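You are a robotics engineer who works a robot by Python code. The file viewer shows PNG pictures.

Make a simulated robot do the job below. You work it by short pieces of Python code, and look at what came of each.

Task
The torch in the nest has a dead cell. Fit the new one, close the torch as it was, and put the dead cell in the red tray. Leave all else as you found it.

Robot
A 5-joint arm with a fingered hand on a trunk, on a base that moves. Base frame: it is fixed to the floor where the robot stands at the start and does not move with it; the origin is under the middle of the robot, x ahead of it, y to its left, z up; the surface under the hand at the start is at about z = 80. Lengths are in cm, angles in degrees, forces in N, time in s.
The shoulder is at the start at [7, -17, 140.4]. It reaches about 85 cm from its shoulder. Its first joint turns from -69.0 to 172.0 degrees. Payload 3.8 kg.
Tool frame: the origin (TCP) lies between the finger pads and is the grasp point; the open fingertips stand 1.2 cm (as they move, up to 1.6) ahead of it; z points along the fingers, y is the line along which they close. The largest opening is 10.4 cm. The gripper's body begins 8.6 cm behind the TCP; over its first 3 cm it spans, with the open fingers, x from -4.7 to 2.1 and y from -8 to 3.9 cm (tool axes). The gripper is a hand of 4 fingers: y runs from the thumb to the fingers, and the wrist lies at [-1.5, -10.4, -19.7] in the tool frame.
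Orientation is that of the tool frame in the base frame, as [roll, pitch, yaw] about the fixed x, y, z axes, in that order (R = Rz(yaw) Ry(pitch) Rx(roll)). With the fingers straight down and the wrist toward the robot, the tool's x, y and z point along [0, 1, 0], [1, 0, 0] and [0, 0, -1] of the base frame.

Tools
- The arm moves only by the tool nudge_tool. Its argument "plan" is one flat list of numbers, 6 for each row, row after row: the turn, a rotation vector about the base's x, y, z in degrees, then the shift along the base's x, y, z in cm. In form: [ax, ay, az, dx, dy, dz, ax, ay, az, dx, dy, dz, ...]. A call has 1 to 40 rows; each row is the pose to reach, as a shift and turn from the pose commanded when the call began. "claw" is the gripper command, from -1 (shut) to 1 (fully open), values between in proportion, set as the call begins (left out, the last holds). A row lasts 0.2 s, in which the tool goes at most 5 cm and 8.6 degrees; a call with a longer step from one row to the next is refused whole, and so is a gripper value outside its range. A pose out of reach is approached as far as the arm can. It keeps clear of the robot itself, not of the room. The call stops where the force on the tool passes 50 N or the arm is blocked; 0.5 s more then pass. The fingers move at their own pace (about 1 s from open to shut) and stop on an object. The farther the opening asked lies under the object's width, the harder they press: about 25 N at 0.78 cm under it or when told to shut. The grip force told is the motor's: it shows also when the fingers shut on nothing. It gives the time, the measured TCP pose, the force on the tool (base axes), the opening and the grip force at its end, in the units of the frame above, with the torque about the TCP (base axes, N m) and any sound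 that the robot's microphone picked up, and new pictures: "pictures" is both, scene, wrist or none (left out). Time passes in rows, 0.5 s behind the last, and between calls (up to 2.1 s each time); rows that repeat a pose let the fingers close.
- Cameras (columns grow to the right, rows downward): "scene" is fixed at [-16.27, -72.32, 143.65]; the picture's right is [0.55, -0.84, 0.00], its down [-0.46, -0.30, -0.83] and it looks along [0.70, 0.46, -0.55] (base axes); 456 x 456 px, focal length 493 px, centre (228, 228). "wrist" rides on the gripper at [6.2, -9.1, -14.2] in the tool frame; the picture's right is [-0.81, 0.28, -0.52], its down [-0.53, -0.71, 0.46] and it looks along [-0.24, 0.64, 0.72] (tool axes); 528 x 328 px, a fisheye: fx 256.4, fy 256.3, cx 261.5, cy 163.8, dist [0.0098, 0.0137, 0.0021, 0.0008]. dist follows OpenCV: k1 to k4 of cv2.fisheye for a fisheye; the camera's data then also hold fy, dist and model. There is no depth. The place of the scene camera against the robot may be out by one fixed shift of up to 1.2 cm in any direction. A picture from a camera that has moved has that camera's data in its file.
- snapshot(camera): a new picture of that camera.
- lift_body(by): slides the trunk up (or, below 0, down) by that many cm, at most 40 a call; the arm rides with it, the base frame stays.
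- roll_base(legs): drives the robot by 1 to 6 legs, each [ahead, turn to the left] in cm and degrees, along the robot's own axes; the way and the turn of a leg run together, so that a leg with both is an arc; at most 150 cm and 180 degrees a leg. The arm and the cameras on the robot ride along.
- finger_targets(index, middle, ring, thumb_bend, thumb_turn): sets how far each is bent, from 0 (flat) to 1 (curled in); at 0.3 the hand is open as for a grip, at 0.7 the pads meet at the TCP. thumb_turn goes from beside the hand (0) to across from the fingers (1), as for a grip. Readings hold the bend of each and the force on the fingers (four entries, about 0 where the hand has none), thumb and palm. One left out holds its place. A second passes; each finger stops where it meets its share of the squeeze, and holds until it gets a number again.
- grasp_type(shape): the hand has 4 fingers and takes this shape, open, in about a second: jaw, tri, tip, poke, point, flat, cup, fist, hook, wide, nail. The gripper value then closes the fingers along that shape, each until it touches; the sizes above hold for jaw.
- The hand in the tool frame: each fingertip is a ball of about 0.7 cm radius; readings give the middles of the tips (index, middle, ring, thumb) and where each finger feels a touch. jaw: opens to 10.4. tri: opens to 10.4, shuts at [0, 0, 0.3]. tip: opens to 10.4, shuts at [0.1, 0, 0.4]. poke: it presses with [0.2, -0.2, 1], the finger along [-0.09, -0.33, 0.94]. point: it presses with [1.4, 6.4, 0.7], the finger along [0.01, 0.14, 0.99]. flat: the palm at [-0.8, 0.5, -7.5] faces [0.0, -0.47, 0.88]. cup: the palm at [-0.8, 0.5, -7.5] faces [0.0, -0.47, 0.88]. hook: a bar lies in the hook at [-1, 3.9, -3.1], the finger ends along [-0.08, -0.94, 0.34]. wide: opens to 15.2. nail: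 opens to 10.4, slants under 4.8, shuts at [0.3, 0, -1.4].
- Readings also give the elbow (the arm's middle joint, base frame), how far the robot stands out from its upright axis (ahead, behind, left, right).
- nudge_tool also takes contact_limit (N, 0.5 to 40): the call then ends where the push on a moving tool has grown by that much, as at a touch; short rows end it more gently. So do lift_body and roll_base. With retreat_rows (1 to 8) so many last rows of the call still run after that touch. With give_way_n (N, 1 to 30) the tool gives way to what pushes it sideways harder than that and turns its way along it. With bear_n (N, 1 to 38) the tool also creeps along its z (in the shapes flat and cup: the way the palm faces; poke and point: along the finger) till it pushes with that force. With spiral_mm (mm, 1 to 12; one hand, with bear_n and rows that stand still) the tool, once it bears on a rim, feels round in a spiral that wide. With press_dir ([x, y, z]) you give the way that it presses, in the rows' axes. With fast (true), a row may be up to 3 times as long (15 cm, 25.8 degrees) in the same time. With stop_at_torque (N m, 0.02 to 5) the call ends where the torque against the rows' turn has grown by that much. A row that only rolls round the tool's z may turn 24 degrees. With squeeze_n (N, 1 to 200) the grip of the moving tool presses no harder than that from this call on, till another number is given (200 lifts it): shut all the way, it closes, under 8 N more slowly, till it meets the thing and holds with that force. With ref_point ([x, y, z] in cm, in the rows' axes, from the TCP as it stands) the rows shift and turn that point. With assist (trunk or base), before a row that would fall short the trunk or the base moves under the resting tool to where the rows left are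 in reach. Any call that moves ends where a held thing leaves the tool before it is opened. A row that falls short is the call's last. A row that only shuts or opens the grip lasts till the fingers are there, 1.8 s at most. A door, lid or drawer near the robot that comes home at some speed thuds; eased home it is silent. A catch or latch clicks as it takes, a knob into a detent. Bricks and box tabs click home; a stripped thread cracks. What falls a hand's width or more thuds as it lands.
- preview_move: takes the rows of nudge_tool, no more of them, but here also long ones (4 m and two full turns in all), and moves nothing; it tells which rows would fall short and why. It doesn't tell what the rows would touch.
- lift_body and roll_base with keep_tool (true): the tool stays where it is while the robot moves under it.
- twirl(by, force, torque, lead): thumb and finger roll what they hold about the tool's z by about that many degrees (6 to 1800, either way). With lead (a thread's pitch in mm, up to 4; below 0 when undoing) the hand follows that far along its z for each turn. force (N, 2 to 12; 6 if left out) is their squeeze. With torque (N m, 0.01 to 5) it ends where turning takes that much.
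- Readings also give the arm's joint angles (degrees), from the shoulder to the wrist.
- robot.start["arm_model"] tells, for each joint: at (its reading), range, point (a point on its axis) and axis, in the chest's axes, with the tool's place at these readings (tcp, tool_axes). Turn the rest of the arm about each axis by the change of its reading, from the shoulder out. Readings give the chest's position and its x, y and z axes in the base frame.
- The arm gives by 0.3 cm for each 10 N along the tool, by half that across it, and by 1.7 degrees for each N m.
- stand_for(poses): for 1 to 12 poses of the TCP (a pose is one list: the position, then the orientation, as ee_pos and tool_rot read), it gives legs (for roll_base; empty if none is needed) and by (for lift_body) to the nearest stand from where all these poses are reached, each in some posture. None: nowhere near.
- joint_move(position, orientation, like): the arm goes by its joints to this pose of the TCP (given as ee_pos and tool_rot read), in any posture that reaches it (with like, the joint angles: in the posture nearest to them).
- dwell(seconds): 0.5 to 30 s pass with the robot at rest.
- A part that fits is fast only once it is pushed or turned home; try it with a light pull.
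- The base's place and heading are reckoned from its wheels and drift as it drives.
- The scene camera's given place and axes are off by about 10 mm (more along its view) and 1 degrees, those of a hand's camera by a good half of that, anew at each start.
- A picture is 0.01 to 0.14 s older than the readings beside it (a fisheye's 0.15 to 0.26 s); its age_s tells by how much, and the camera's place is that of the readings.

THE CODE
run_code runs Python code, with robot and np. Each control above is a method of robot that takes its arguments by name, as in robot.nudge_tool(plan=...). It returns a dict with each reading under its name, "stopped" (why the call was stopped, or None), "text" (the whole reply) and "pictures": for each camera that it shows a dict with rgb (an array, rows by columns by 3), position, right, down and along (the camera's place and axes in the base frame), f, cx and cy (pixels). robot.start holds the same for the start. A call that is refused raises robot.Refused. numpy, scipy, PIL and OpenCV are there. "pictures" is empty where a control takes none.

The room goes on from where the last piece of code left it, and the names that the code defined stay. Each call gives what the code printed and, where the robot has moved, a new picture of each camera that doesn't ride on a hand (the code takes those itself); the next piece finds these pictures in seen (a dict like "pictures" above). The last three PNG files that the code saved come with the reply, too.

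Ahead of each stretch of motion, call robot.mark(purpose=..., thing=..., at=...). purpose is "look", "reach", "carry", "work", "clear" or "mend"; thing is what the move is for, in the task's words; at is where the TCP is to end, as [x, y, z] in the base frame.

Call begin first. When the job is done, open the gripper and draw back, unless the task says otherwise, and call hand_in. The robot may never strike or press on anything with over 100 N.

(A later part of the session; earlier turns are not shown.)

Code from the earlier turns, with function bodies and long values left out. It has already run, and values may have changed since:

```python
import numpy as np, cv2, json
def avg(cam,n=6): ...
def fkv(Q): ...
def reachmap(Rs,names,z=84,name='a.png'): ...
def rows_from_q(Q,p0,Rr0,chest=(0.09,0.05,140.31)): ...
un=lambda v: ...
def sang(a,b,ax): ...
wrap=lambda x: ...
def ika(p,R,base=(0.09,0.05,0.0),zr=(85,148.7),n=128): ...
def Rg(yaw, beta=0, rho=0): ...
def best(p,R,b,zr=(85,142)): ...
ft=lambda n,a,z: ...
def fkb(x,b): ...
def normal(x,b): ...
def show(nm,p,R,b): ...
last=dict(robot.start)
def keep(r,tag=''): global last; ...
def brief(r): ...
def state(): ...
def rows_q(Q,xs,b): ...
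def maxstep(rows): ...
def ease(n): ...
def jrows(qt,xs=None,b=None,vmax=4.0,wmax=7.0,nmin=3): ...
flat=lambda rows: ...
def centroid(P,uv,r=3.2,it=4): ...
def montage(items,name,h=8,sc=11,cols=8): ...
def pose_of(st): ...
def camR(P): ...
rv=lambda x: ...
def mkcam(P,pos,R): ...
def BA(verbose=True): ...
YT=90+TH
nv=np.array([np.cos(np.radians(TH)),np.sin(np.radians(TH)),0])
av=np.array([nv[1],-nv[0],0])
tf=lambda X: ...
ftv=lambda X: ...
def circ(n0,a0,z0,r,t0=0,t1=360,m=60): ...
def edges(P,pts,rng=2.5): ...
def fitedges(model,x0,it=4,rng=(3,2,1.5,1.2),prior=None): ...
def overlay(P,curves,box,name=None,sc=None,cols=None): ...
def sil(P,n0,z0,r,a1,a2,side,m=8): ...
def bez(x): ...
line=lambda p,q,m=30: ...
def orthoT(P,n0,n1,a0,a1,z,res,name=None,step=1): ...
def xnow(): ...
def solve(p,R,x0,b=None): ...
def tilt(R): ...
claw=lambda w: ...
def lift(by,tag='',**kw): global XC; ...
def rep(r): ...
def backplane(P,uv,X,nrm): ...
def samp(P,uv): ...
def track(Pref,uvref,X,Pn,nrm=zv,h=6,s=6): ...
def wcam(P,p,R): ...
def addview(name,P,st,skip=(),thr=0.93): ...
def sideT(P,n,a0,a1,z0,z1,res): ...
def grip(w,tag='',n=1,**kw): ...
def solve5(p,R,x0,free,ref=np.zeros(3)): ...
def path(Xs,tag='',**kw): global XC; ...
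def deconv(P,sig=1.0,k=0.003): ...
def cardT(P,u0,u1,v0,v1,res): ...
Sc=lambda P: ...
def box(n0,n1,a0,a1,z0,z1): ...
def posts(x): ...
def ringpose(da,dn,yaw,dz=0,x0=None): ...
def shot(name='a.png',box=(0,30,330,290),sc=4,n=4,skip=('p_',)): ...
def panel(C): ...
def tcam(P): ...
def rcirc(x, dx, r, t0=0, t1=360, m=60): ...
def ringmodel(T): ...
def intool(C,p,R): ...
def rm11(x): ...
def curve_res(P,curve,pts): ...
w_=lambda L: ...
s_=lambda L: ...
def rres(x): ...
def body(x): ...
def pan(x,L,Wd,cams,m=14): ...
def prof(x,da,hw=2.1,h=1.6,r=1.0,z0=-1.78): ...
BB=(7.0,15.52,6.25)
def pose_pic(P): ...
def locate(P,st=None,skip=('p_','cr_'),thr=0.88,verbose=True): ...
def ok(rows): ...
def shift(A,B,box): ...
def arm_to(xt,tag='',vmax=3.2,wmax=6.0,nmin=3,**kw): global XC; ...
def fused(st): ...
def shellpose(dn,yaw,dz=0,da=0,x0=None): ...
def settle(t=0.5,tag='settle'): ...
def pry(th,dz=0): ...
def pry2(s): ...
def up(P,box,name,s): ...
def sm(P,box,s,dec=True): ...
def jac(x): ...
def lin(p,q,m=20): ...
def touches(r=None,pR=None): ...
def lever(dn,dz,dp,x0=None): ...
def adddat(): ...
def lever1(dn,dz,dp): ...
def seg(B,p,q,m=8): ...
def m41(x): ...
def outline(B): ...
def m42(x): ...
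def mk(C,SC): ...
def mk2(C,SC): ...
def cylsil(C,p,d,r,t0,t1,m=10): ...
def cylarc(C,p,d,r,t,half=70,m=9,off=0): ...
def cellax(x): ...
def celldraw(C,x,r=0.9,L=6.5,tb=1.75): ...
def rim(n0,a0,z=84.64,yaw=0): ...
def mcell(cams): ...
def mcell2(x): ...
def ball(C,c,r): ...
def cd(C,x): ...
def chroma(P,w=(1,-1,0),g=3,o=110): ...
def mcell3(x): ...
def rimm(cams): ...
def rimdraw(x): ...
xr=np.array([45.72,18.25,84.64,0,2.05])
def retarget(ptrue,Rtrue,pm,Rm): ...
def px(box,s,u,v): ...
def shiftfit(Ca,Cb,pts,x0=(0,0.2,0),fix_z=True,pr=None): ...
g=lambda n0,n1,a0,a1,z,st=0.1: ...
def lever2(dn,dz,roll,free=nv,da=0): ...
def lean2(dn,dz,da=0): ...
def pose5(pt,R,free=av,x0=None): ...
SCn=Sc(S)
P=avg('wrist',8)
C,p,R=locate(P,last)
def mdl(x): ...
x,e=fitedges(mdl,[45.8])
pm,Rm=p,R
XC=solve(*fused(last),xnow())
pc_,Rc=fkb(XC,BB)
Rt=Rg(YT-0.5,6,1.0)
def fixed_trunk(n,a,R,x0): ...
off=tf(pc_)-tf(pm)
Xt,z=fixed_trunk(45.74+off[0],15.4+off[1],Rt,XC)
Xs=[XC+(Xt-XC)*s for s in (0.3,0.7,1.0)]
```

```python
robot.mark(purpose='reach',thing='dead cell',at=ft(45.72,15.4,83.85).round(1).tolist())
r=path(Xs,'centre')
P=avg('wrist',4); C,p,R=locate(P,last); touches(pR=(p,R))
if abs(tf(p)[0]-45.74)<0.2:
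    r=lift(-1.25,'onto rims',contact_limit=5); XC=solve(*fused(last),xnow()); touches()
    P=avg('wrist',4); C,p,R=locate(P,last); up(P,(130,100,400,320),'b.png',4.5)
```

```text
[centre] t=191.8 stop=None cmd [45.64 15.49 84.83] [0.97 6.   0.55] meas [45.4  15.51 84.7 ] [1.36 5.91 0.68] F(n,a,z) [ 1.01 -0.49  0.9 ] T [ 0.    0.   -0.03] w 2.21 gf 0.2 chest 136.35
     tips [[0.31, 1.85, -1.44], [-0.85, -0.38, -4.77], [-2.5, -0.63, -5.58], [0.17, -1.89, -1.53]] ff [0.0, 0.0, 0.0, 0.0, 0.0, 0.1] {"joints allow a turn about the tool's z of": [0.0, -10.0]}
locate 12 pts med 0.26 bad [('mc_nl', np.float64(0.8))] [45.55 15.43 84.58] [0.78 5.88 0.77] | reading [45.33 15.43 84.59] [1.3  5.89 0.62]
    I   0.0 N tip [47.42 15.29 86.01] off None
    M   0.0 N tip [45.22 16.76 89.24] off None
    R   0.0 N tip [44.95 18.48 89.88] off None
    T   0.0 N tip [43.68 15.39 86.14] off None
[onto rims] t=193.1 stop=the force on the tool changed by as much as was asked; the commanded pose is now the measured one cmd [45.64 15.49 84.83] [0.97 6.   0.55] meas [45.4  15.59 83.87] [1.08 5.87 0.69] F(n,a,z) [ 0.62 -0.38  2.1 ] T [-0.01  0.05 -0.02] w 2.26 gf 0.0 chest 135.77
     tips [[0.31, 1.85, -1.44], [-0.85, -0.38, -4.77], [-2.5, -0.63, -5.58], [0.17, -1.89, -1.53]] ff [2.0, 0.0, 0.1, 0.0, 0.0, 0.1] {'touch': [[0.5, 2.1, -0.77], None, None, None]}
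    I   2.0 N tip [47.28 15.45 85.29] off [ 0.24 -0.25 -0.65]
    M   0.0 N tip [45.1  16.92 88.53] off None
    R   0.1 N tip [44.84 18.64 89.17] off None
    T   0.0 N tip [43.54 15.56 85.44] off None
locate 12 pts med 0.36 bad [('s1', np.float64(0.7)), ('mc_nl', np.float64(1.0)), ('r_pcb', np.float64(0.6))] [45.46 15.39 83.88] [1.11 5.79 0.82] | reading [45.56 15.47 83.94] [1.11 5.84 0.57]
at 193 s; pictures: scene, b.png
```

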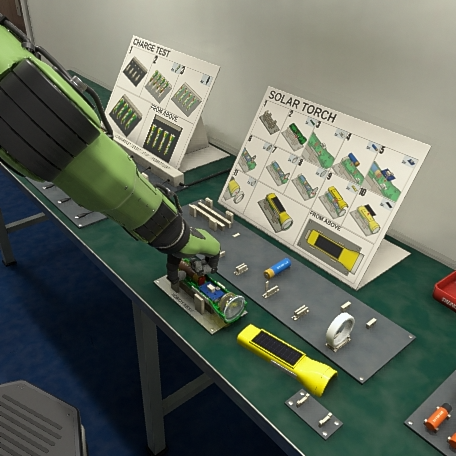

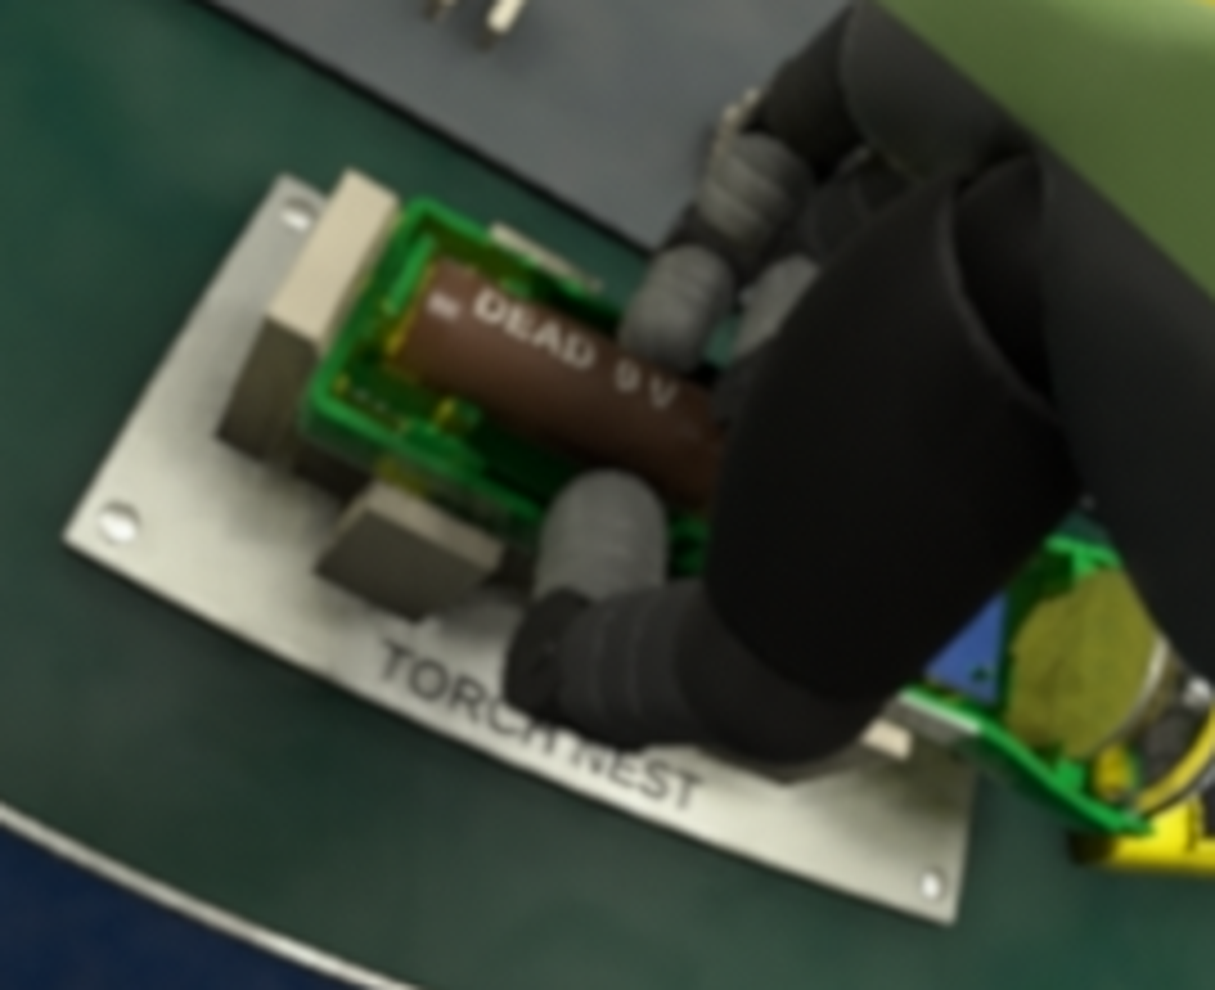

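```python
robot.mark(purpose='work',thing='dead cell',at=ft(45.6,15.4,83.6).round(1).tolist())
r=grip(None,'close lightly',n=2,squeeze_n=4); touches()
if r['finger forces'][4]<1: r=settle(0.5); touches()
r=lift(-0.75,'bear on rims'); touches()
P=avg('wrist',4); up(P,(130,100,400,320),'b.png',4.5)
S=avg('scene',6); up(S,(140,220,280,340),'c.png',7)
```

```text
[close lightly] t=194.4 stop=None cmd [45.4  15.59 83.87] [1.08 5.87 0.69] meas [45.39 15.6  83.85] [1.13 5.9  0.73] F(n,a,z) [1.25 0.38 0.2 ] T [-0.02 -0.01  0.02] w 1.57 gf 3.8 chest 135.75
     tips [[0.34, 1.55, -1.42], [-0.81, -0.47, -5.06], [-2.53, -0.68, -5.79], [0.2, -1.3, -1.63]] ff [3.0, 0.0, 0.0, 0.1, 1.8, 0.0] {'mean force': [0.57, -0.29, 0.87], 'touch': [[0.01, 1.1, -1.01], None, None, [0.17, -0.64, -1.24]], "joints allow a turn about the tool's z of": [0.0, -10.0]}
    I   3.0 N tip [46.97 15.43 85.26] off [-0.46  0.28 -0.43]
    M   0.0 N tip [45.01 16.92 88.81] off None
    R   0.0 N tip [44.79 18.71 89.36] off None
    T   1.8 N tip [44.12 15.56 85.52] off [ 0.65 -0.   -0.4 ]
[bear on rims] t=195.2 stop=None cmd [45.4  15.59 83.12] [1.08 5.87 0.69] meas [45.67 15.6  83.62] [0.85 5.91 0.74] F(n,a,z) [-2.62  6.96 21.8 ] T [ 0.05  0.07 -0.07] w 1.76 gf 4.1 chest 135.3
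     tips [[0.29, 1.51, -1.58], [-0.91, -0.46, -5.5], [-2.48, -0.55, -6.34], [0.18, -1.41, -1.62]] ff [17.2, 0.0, 0.1, 0.0, 16.1, 0.1] {'touch': [[0.1, 1.66, -1.03], None, None, [0.04, -1.42, -1.07]]}
    I  17.2 N tip [47.2  15.49 85.2 ] off [ 0.14  0.13 -0.57]
    M   0.0 N tip [45.27 17.06 89.01] off None
    R   0.1 N tip [45.17 18.71 89.68] off None
    T  16.1 N tip [44.28 15.57 85.27] off [-0.02  0.08 -0.56]
at 195 s; pictures: scene, b.png, c.png
```

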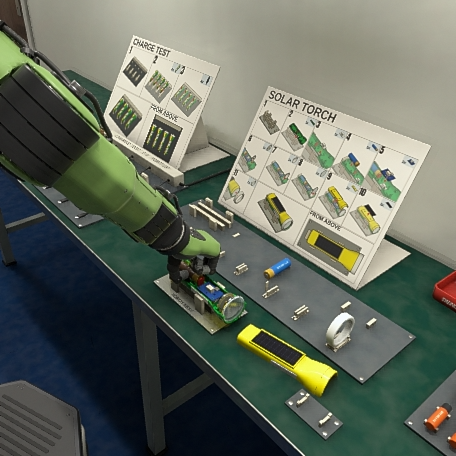

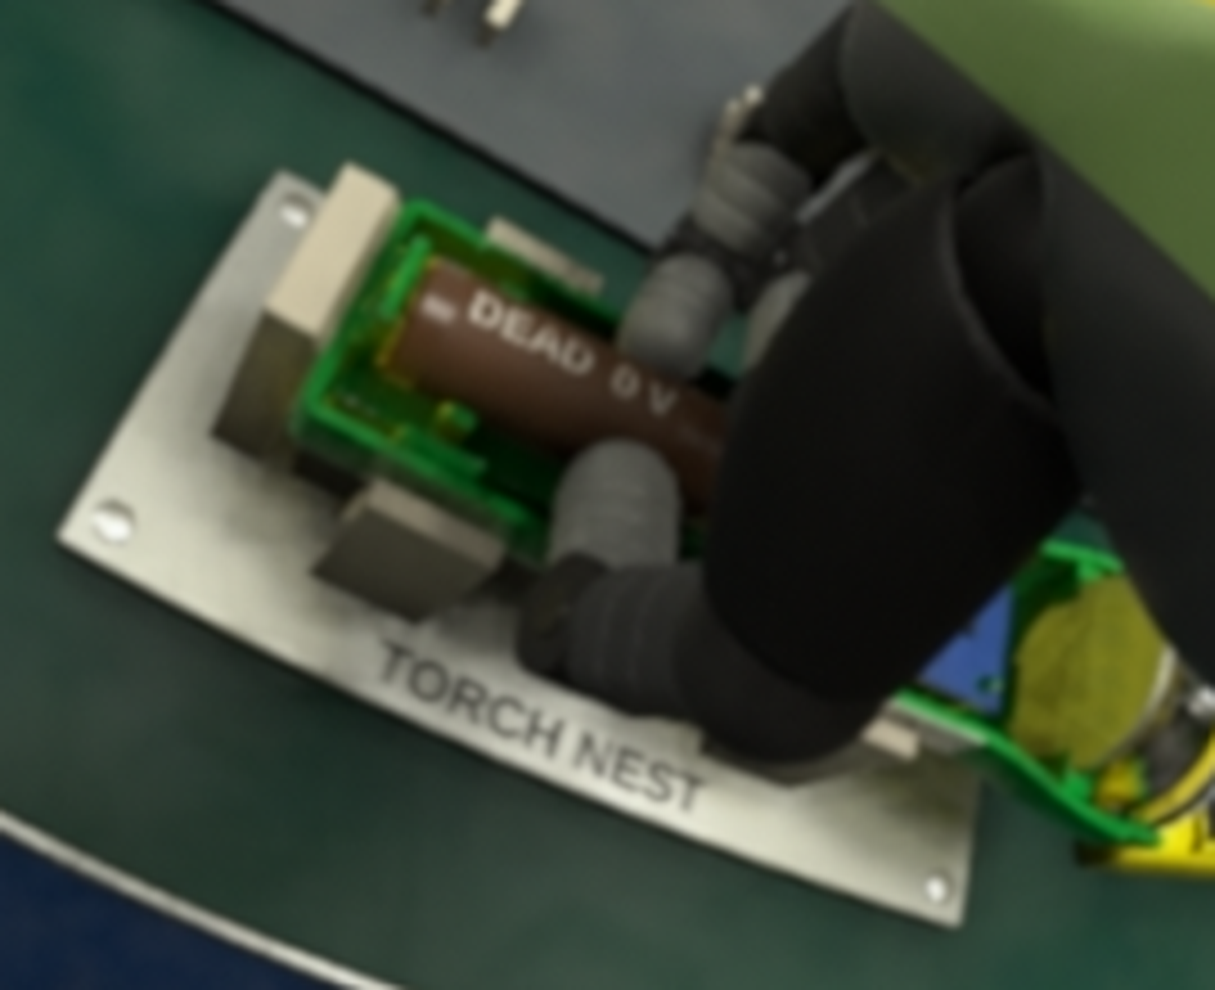

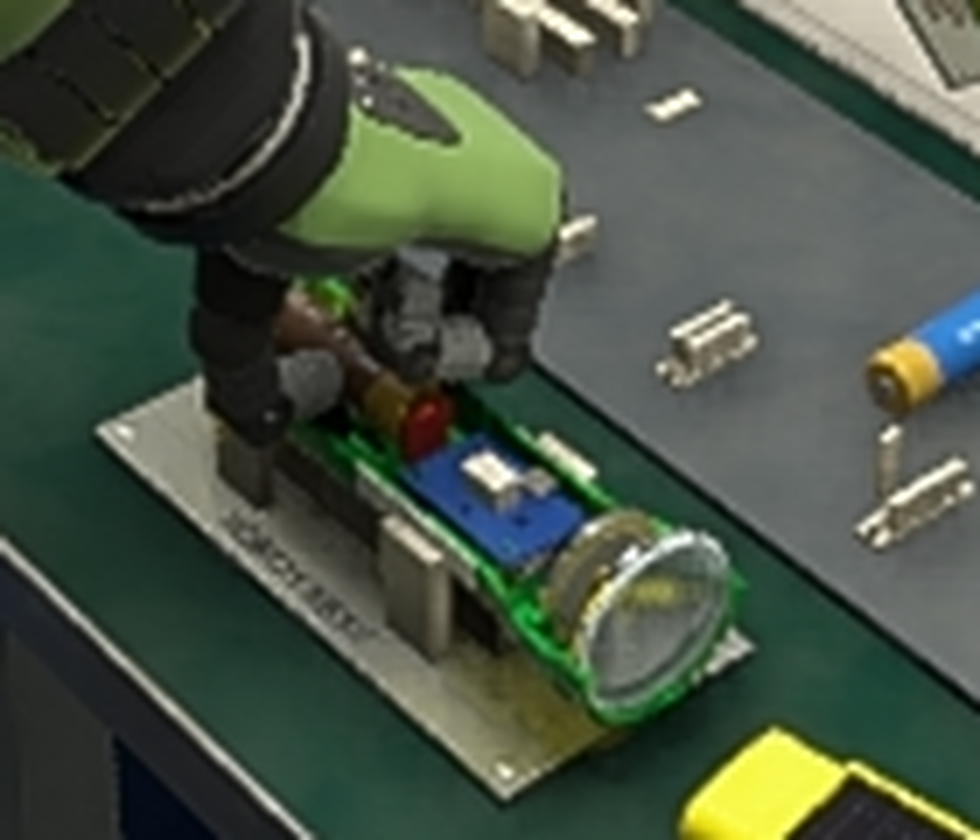

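```python
r=lift(-0.35,'bear on rims'); touches()
r=grip(None,'full squeeze',n=3,squeeze_n=200); touches()
print(r.get('heard'))
P=avg('wrist',4); up(P,(130,100,400,320),'b.png',4.5)
S=avg('scene',6); up(S,(140,220,280,340),'c.png',7)
```

```text
[bear on rims] t=195.8 stop=None cmd [45.4  15.59 82.77] [1.08 5.87 0.69] meas [45.71 15.53 83.41] [1.08 5.88 0.88] F(n,a,z) [-7.75 11.3  37.7 ] T [ 0.14  0.   -0.07] w 1.83 gf 3.9 chest 134.53
     tips [[0.38, 1.44, -1.72], [-0.91, -0.46, -5.5], [-2.48, -0.55, -6.34], [0.16, -1.39, -1.7]] ff [26.2, 0.1, 0.0, 0.1, 35.2, 0.1] {'touch': [[0.12, 1.57, -1.17], None, None, [0.14, -1.5, -1.1]]}
    I  26.2 N tip [47.19 15.35 85.13] off [ 0.12  0.2  -0.58]
    M   0.1 N tip [45.33 17.   88.79] off None
    R   0.0 N tip [45.23 18.64 89.47] off None
    T  35.2 N tip [44.35 15.53 85.14] off [-0.12 -0.04 -0.6 ]
[full squeeze] t=196.7 stop=None cmd [45.4  15.59 82.77] [1.08 5.87 0.69] meas [45.71 15.51 83.49] [1.21 5.87 0.77] F(n,a,z) [-8.83 12.64 38.6 ] T [ 0.14  0.   -0.03] w 1.82 gf 25.5 chest 134.69
     tips [[0.3, 1.4, -1.73], [-0.88, -0.22, -5.87], [-2.49, -0.41, -6.58], [0.19, -1.55, -1.68]] ff [38.6, 0.0, 0.0, 0.1, 50.2, 0.0] {'mean force': [-11.99, -9.1, 38.73], 'touch': [[0.09, 1.26, -1.08], None, None, [0.13, -1.38, -1.12]], "joints allow a turn about the tool's z of": [0.0, -10.0]}
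    I  38.6 N tip [47.15 15.4  85.21] off [-0.16  0.14 -0.66]
    M   0.0 N tip [45.59 16.98 89.24] off None
    R   0.0 N tip [45.4  18.65 89.78] off None
    T  50.2 N tip [44.2  15.47 85.21] off [ 0.16  0.   -0.57]
None
at 197 s; pictures: scene, b.png, c.png
```

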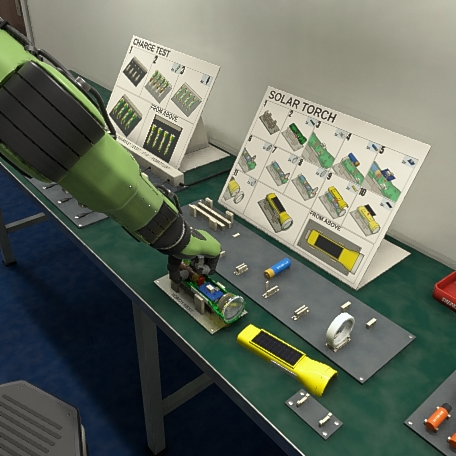

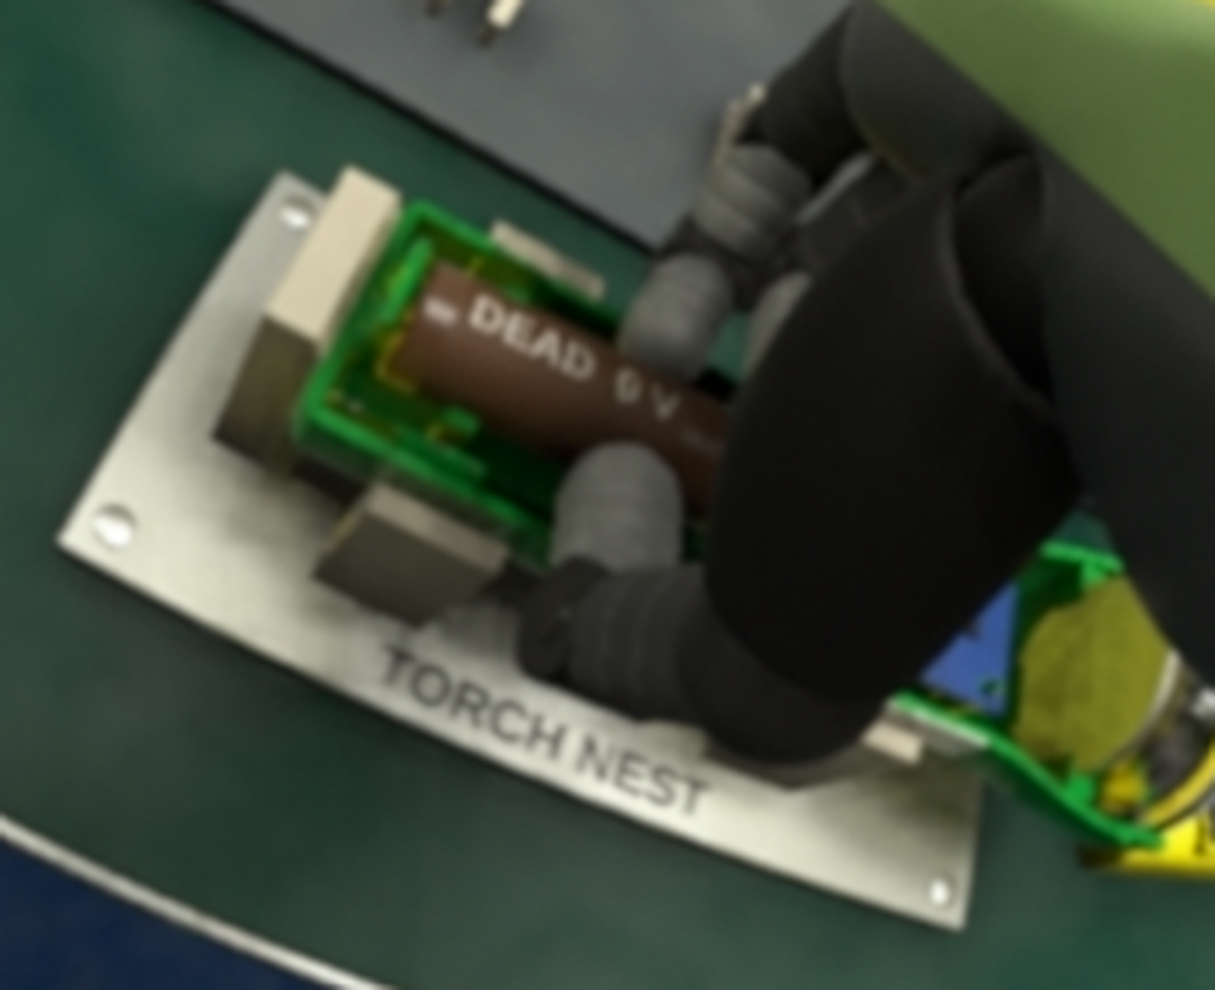

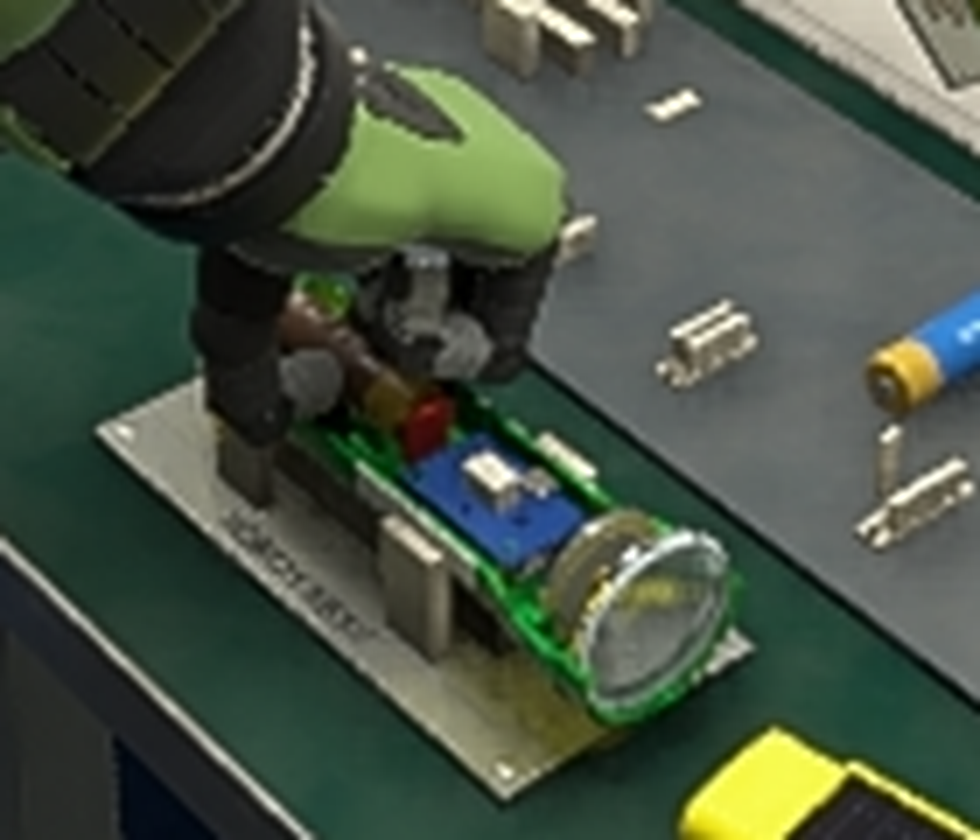

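```python
r=lift(1.7,'pull cell'); touches()
print(r.get('heard'))
P=avg('wrist',4); up(P,(130,100,400,320),'b.png',4.5)
S=avg('scene',6); up(S,(140,220,280,340),'c.png',7)
```

```text
[pull cell] t=197.7 stop=None cmd [45.4  15.59 84.47] [1.08 5.87 0.69] meas [45.31 15.64 84.41] [1.28 5.92 0.68] F(n,a,z) [ 0.81  0.29 -1.7 ] T [0.01 0.01 0.03] w 1.36 gf 25.0 chest 136.4
     tips [[0.29, 1.45, -1.37], [-0.88, -0.22, -5.87], [-2.52, -0.49, -6.52], [0.33, -1.32, -1.58]] ff [21.9, 0.0, 0.1, 0.1, 21.0, 0.1] {'touch': [[0.04, 1.0, -0.82], None, None, [0.15, -0.77, -0.88]]}
    I  21.9 N tip [46.8  15.51 85.77] off [-0.47  0.19 -0.56]
    M   0.0 N tip [45.21 17.12 90.16] off None
    R   0.1 N tip [44.93 18.82 90.65] off None
    T  21.0 N tip [44.03 15.46 86.05] off [ 0.53  0.11 -0.73]
None
at 198 s; pictures: scene, b.png, c.png
```

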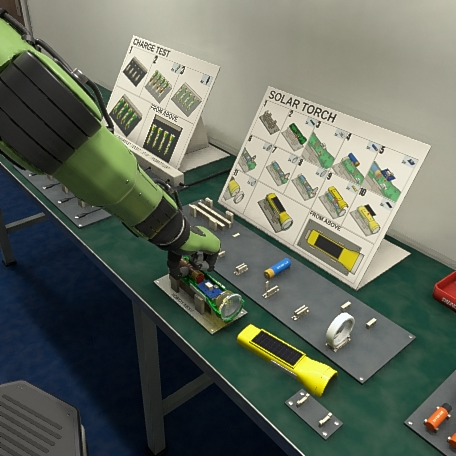

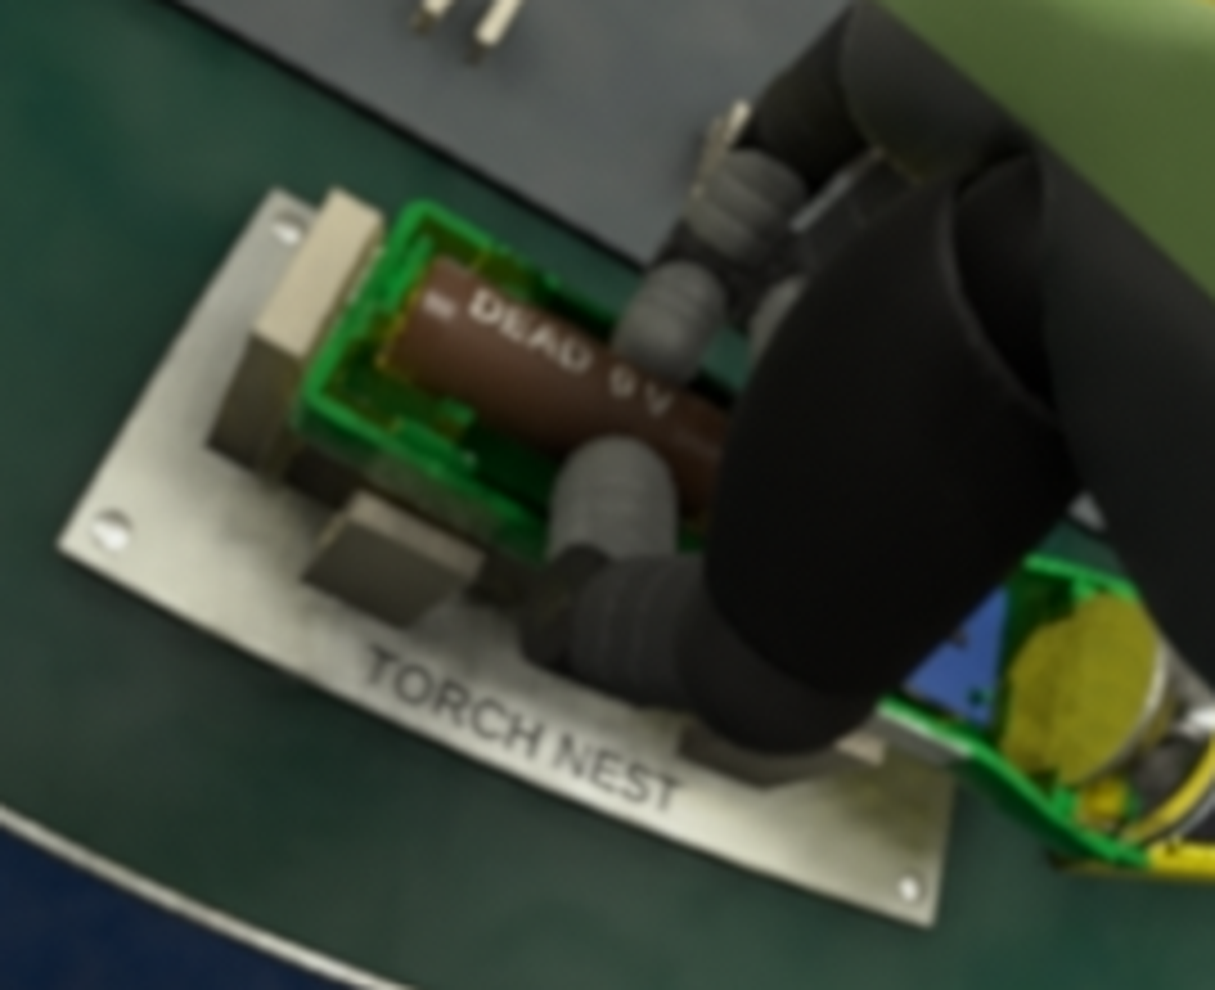

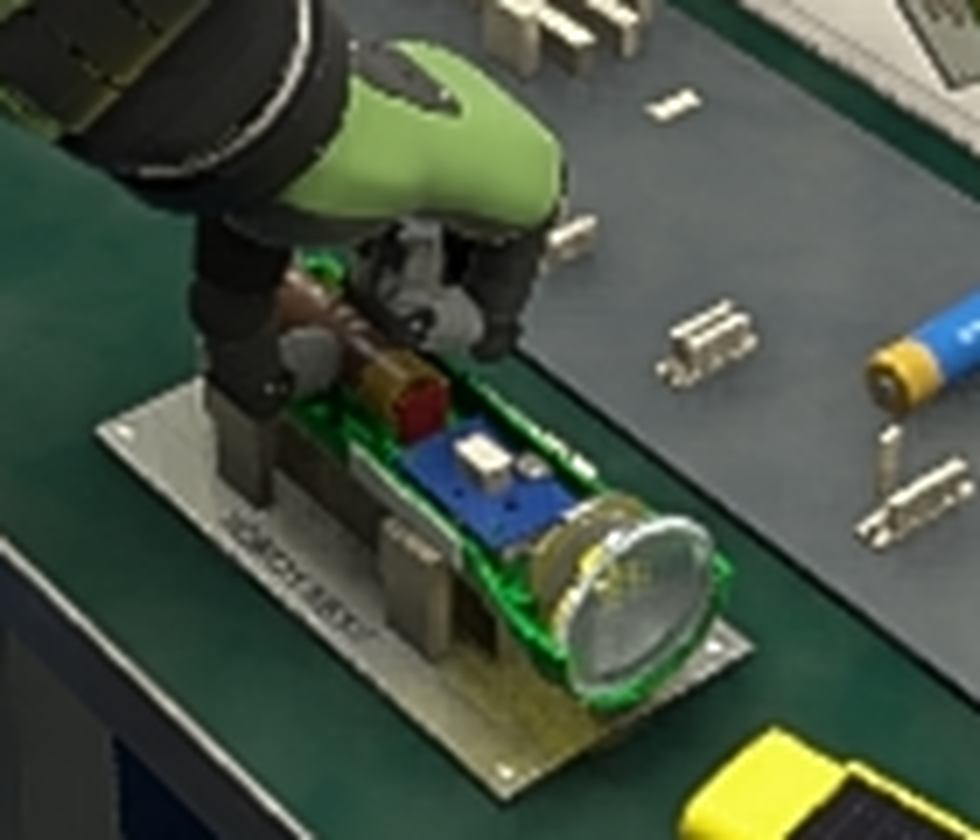

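```python
P=avg('wrist',8); C,p,R=locate(P,last)
S=avg('scene',10); SCn=Sc(S)
xc_=[45.46,14.95,85.35,-0.5,0]
overlay(C,celldraw(C,xc_)+rimdraw([45.42,17.65,85.2,-0.5,2.05]),(170,130,330,260),'a.png',7)
overlay(SCn,celldraw(SCn,xc_)+rimdraw([45.42,17.65,85.2,-0.5,2.05]),(165,255,255,330),'b.png',12)
touches(pR=(p,R))
D=deconv(S,0.8,0.01); up(D,(175,265,225,305),'c.png',20)
```

```text
locate 13 pts med 0.24 bad [('n_nl', np.float64(0.9)), ('mc_nl', np.float64(0.8))] [45.5 15.5 84.4] [1.25 5.87 0.67] | reading [45.49 15.55 84.55] [1.26 5.95 0.45]
    I  21.9 N tip [46.99 15.36 85.76] off [-0.46  0.19 -0.56]
    M   0.0 N tip [45.4  16.97 90.16] off None
    R   0.1 N tip [45.12 18.66 90.64] off None
    T  21.0 N tip [44.22 15.32 86.04] off [ 0.53  0.11 -0.73]
at 198 s; pictures: a.png, b.png, c.png
```

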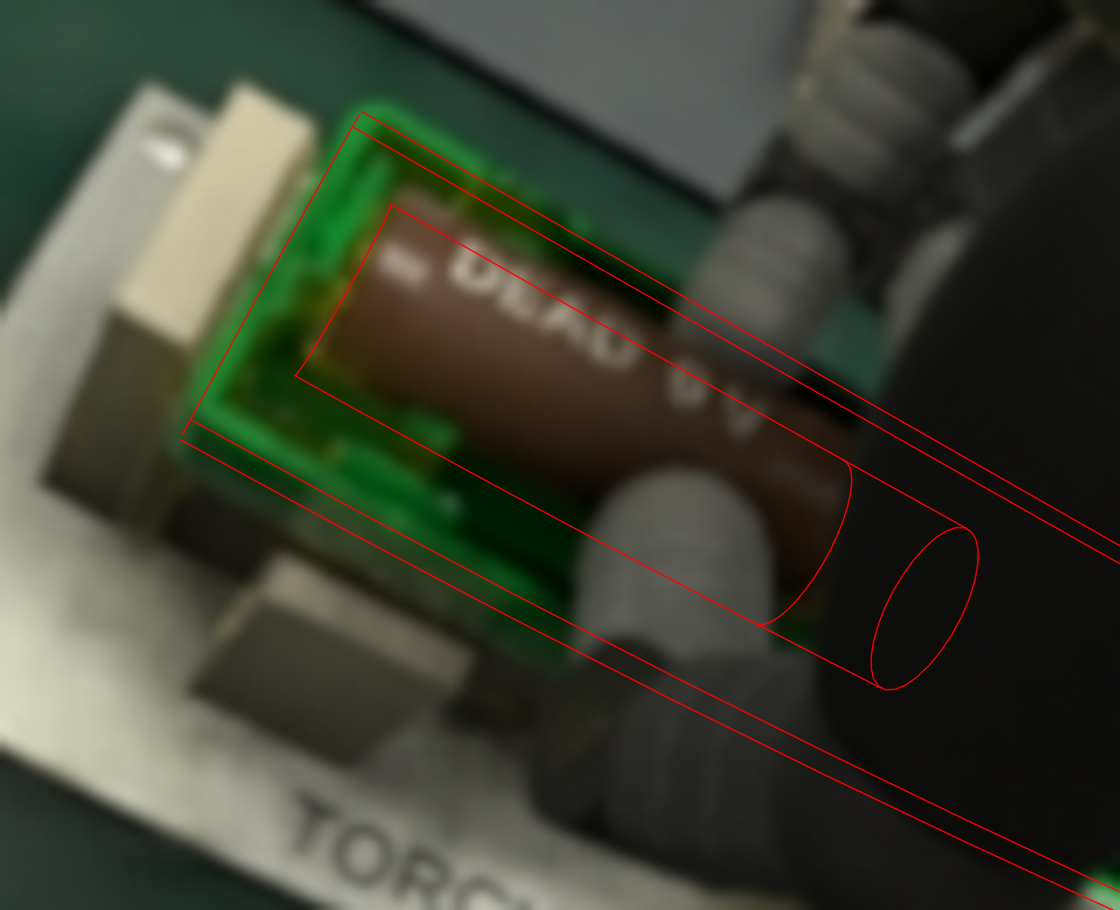

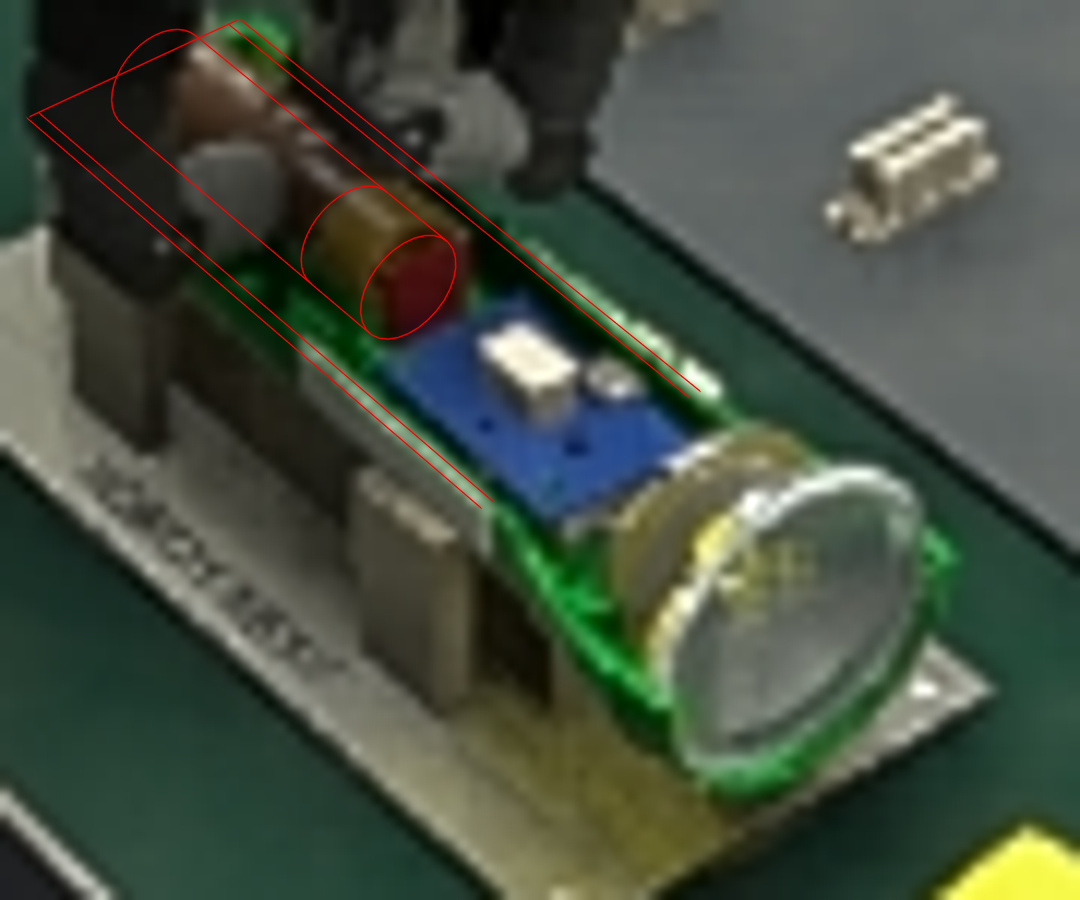

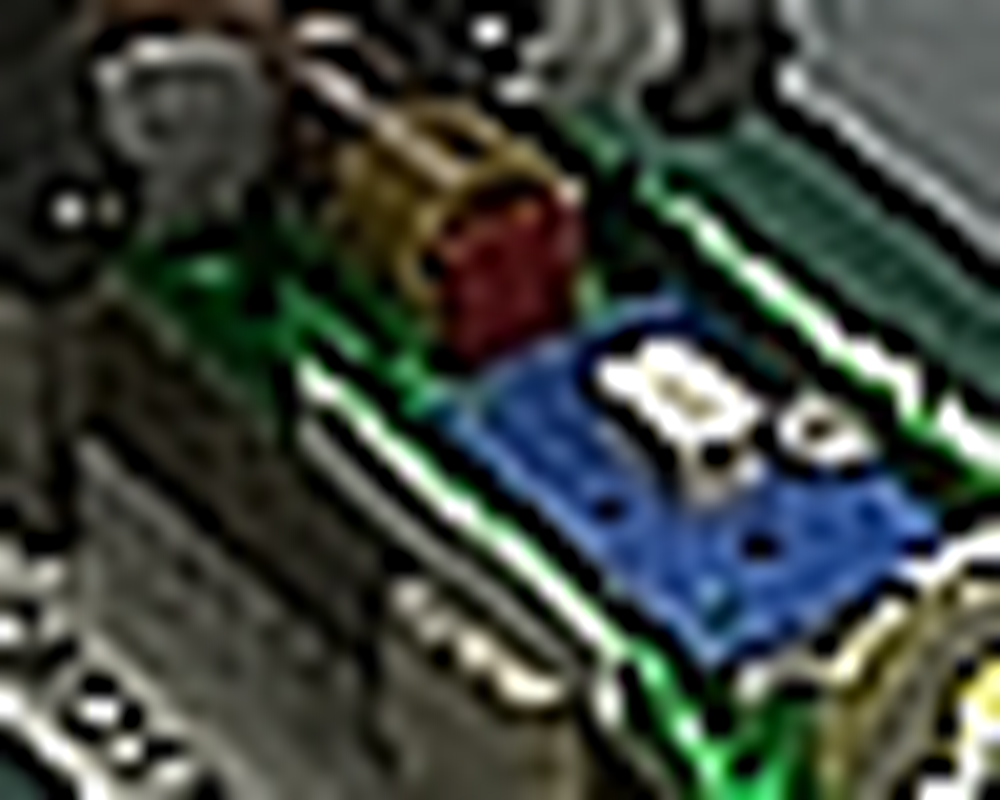

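```python
XQ3=XC.copy(); pQ3,RQ3=fkb(XQ3,BB); refQ3=np.array([0.1,0.11,-0.85]); cQ3=pQ3+RQ3@refQ3
sgn=np.sign(tilt(rv(nv*5)@RQ3)[1]-tilt(RQ3)[1]); print(sgn,tf(cQ3))
def pitch3(db,dz,dn=0,da=0): return solve5(cQ3+ftv([dn,da,dz]),rv(nv*db*sgn)@RQ3,XQ3,av,refQ3)
for db in (5,10,15,20,25,30):
    R_=rv(nv*db*sgn)@RQ3; x6=solve(cQ3-R_@refQ3,R_,XQ3)
    x,f_=pitch3(db,-0.2)
    print(db,'trunk need %.2f'%(x6[5]-XQ3[5]),x.round(1),tilt(fkb(x,BB)[1]))
```

```text
1.0 [45.53 15.58 85.32]
5 trunk need 0.24 [-51.   66.2  98.3 -13.5  90.6 136.3] [ 1.2  10.87  0.65]
10 trunk need 0.26 [-51.   66.   94.9  -6.1  93.4 136.3] [ 1.28 15.87  0.61]
15 trunk need 0.06 [-50.2  64.7  91.2   1.4  95.  136.3] [ 0.78 20.87  0.47]
20 trunk need -0.33 [-48.7  62.6  87.    9.2  95.4 136.3] [-0.49 25.87  0.11]
25 trunk need -0.91 [-46.4  59.7  82.1  17.4  94.9 136.3] [-2.67 30.87 -0.63]
30 trunk need -1.64 [-43.3  56.1  76.3  26.6  93.3 136.3] [-6.04 35.83 -1.97]
at 198 s; pictures: none, as the robot has not moved
```

```python
Xs=[pitch3(db,-0.2)[0] for db in (4,9,14,18)]
print(ok(rows_q(Xs,XC,BB)))
robot.mark(purpose='work',thing='dead cell',at=fkb(Xs[-1],BB)[0].round(1).tolist())
r=path(Xs,'pitch cell'); touches(); print(r.get('heard'))
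P=avg('wrist',4); C,p,R=locate(P,last); up(P,(130,100,400,320),'b.png',4.5)
S=avg('scene',6); up(S,(140,220,280,340),'c.png',7)
```

```text
(True, 'every row is in reach')
[pitch cell] t=199.1 stop=None cmd [45.42 15.32 84.3 ] [ 0.12 23.87  0.29] meas [45.4  15.33 84.43] [ 0.45 23.86  0.06] F(n,a,z) [ 1.02 -0.08  1.2 ] T [-0.09  0.02  0.1 ] w 1.35 gf 25.1 chest 136.42
     tips [[0.29, 1.5, -1.37], [-0.88, -0.22, -5.87], [-2.52, -0.49, -6.52], [0.3, -1.24, -1.56]] ff [21.7, 0.1, 0.0, 0.1, 21.4, 0.0] {'touch': [[-0.1, 0.94, -0.91], None, None, [0.17, -0.78, -1.16]], "joints allow a turn about the tool's z of": [10.0, 0.0]}
    I  21.7 N tip [46.91 15.61 85.79] off [-0.56  0.17 -0.57]
    M   0.1 N tip [45.22 18.5  89.44] off None
    R   0.0 N tip [44.95 20.27 89.38] off None
    T  21.4 N tip [44.17 15.68 85.99] off [ 0.46 -0.04 -0.42]
None
locate 4 pts med 0.13 bad [('r_blk', np.float64(2.0))] [45.43 15.46 83.91] [ 0.5  23.74  0.26] | reading [45.45 15.08 84.34] [ 0.52 23.76 -0.05]
at 199 s; pictures: scene, b.png, c.png
```

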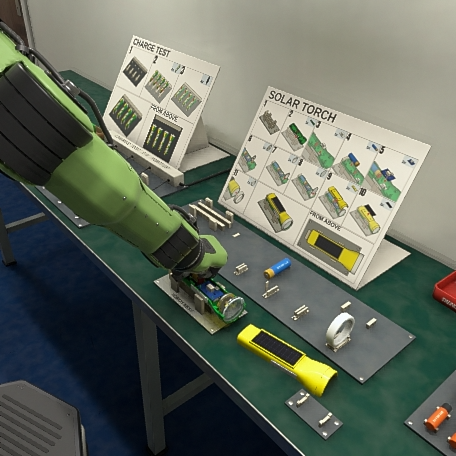

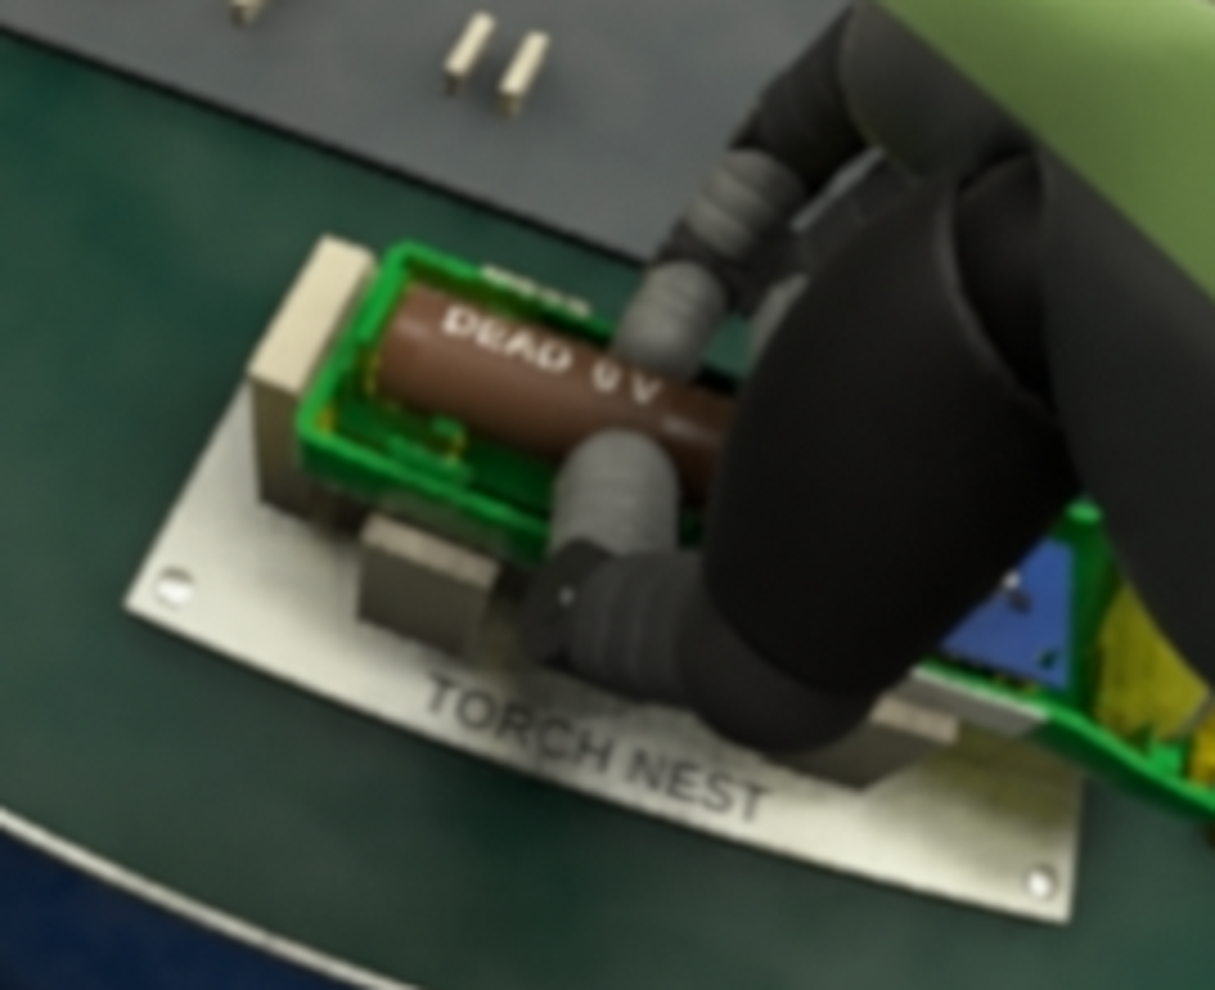

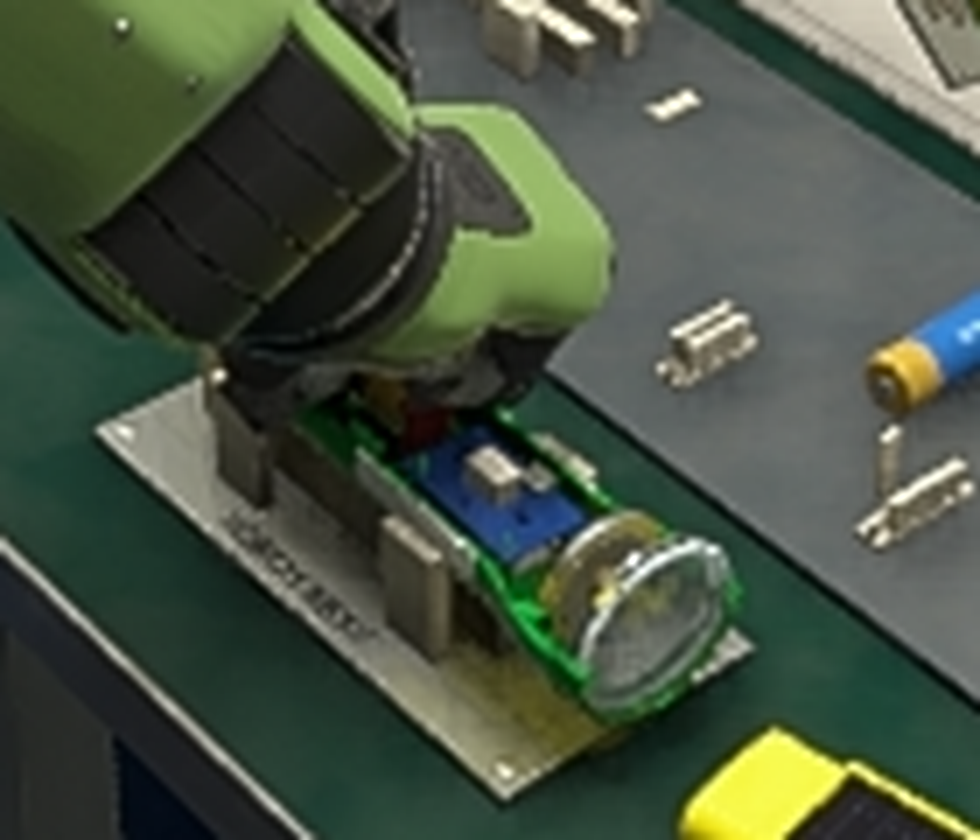

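```python
r=keep(robot.finger_targets(ring=0.70),'ring down'); rep(r); touches(); print(r['bend'],r.get('heard'))
```

```text
[ring down] t=200.4 stop=None cmd [45.42 15.32 84.3 ] [ 0.12 23.87  0.29] meas [45.35 15.35 84.32] [ 0.34 23.76  0.  ] F(n,a,z) [-0.08  1.58  4.5 ] T [-0.24  0.04 -0.06] w 1.19 gf 24.4 chest 136.3
     tips [[0.32, 1.57, -1.37], [-0.88, -0.22, -5.87], [-2.62, -0.47, -4.71], [0.27, -1.18, -1.5]] ff [21.3, 0.0, 11.0, 0.0, 17.3, 0.0] {'mean force': [0.56, -1.36, 0.6], 'touch': [[0.04, 1.0, -0.93], None, [-2.56, 0.42, -2.64], [0.23, -0.67, -1.11]]}
    I  21.3 N tip [46.93 15.61 85.69] off [-0.57  0.08 -0.51]
    M   0.0 N tip [45.16 18.52 89.34] off None
    R  11.0 N tip [44.9  19.64 87.58] off [ 0.88 -0.89 -1.88]
    T  17.3 N tip [44.18 15.71 85.81] off [ 0.51 -0.12 -0.38]
[0.73, 1.0, 0.9, 0.5, 1.0] None
at 200 s; pictures: scene
```

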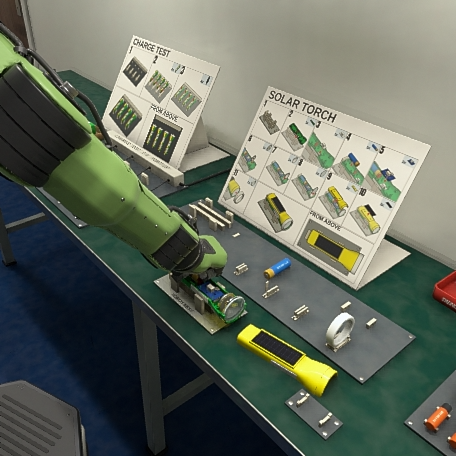

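```python
r=keep(robot.finger_targets(ring=0.60),'ring press'); rep(r); touches(); print(r['bend'],r.get('heard'))
P=avg('wrist',4); up(P,(130,100,400,320),'b.png',4.5)
S=avg('scene',6); up(S,(140,220,280,340),'c.png',7)
```

```text
[ring press] t=201.5 stop=None cmd [45.42 15.32 84.3 ] [ 0.12 23.87  0.29] meas [45.59 15.38 84.34] [ 0.05 23.2   0.01] F(n,a,z) [ 0.71  2.19 11.6 ] T [-0.49  0.2  -0.04] w 1.16 gf 28.1 chest 136.29
     tips [[0.32, 1.57, -1.37], [-0.88, -0.22, -5.87], [-2.7, -0.18, -4.34], [0.27, -1.18, -1.5]] ff [20.8, 0.0, 17.6, 0.0, 18.4, 0.1] {'mean force': [-0.35, -1.76, 7.8], 'touch': [[0.05, 1.0, -0.84], None, [-2.56, 0.9, -2.41], [0.26, -0.71, -1.21]]}
    I  20.8 N tip [47.16 15.63 85.72] off [-0.57  0.04 -0.59]
    M   0.0 N tip [45.37 18.5  89.39] off None
    R  17.6 N tip [45.41 19.57 87.27] off [ 1.08 -0.89 -1.72]
    T  18.4 N tip [44.41 15.72 85.83] off [ 0.47 -0.11 -0.27]
[0.73, 1.0, 0.87, 0.5, 1.0] None
at 202 s; pictures: scene, b.png, c.png
```

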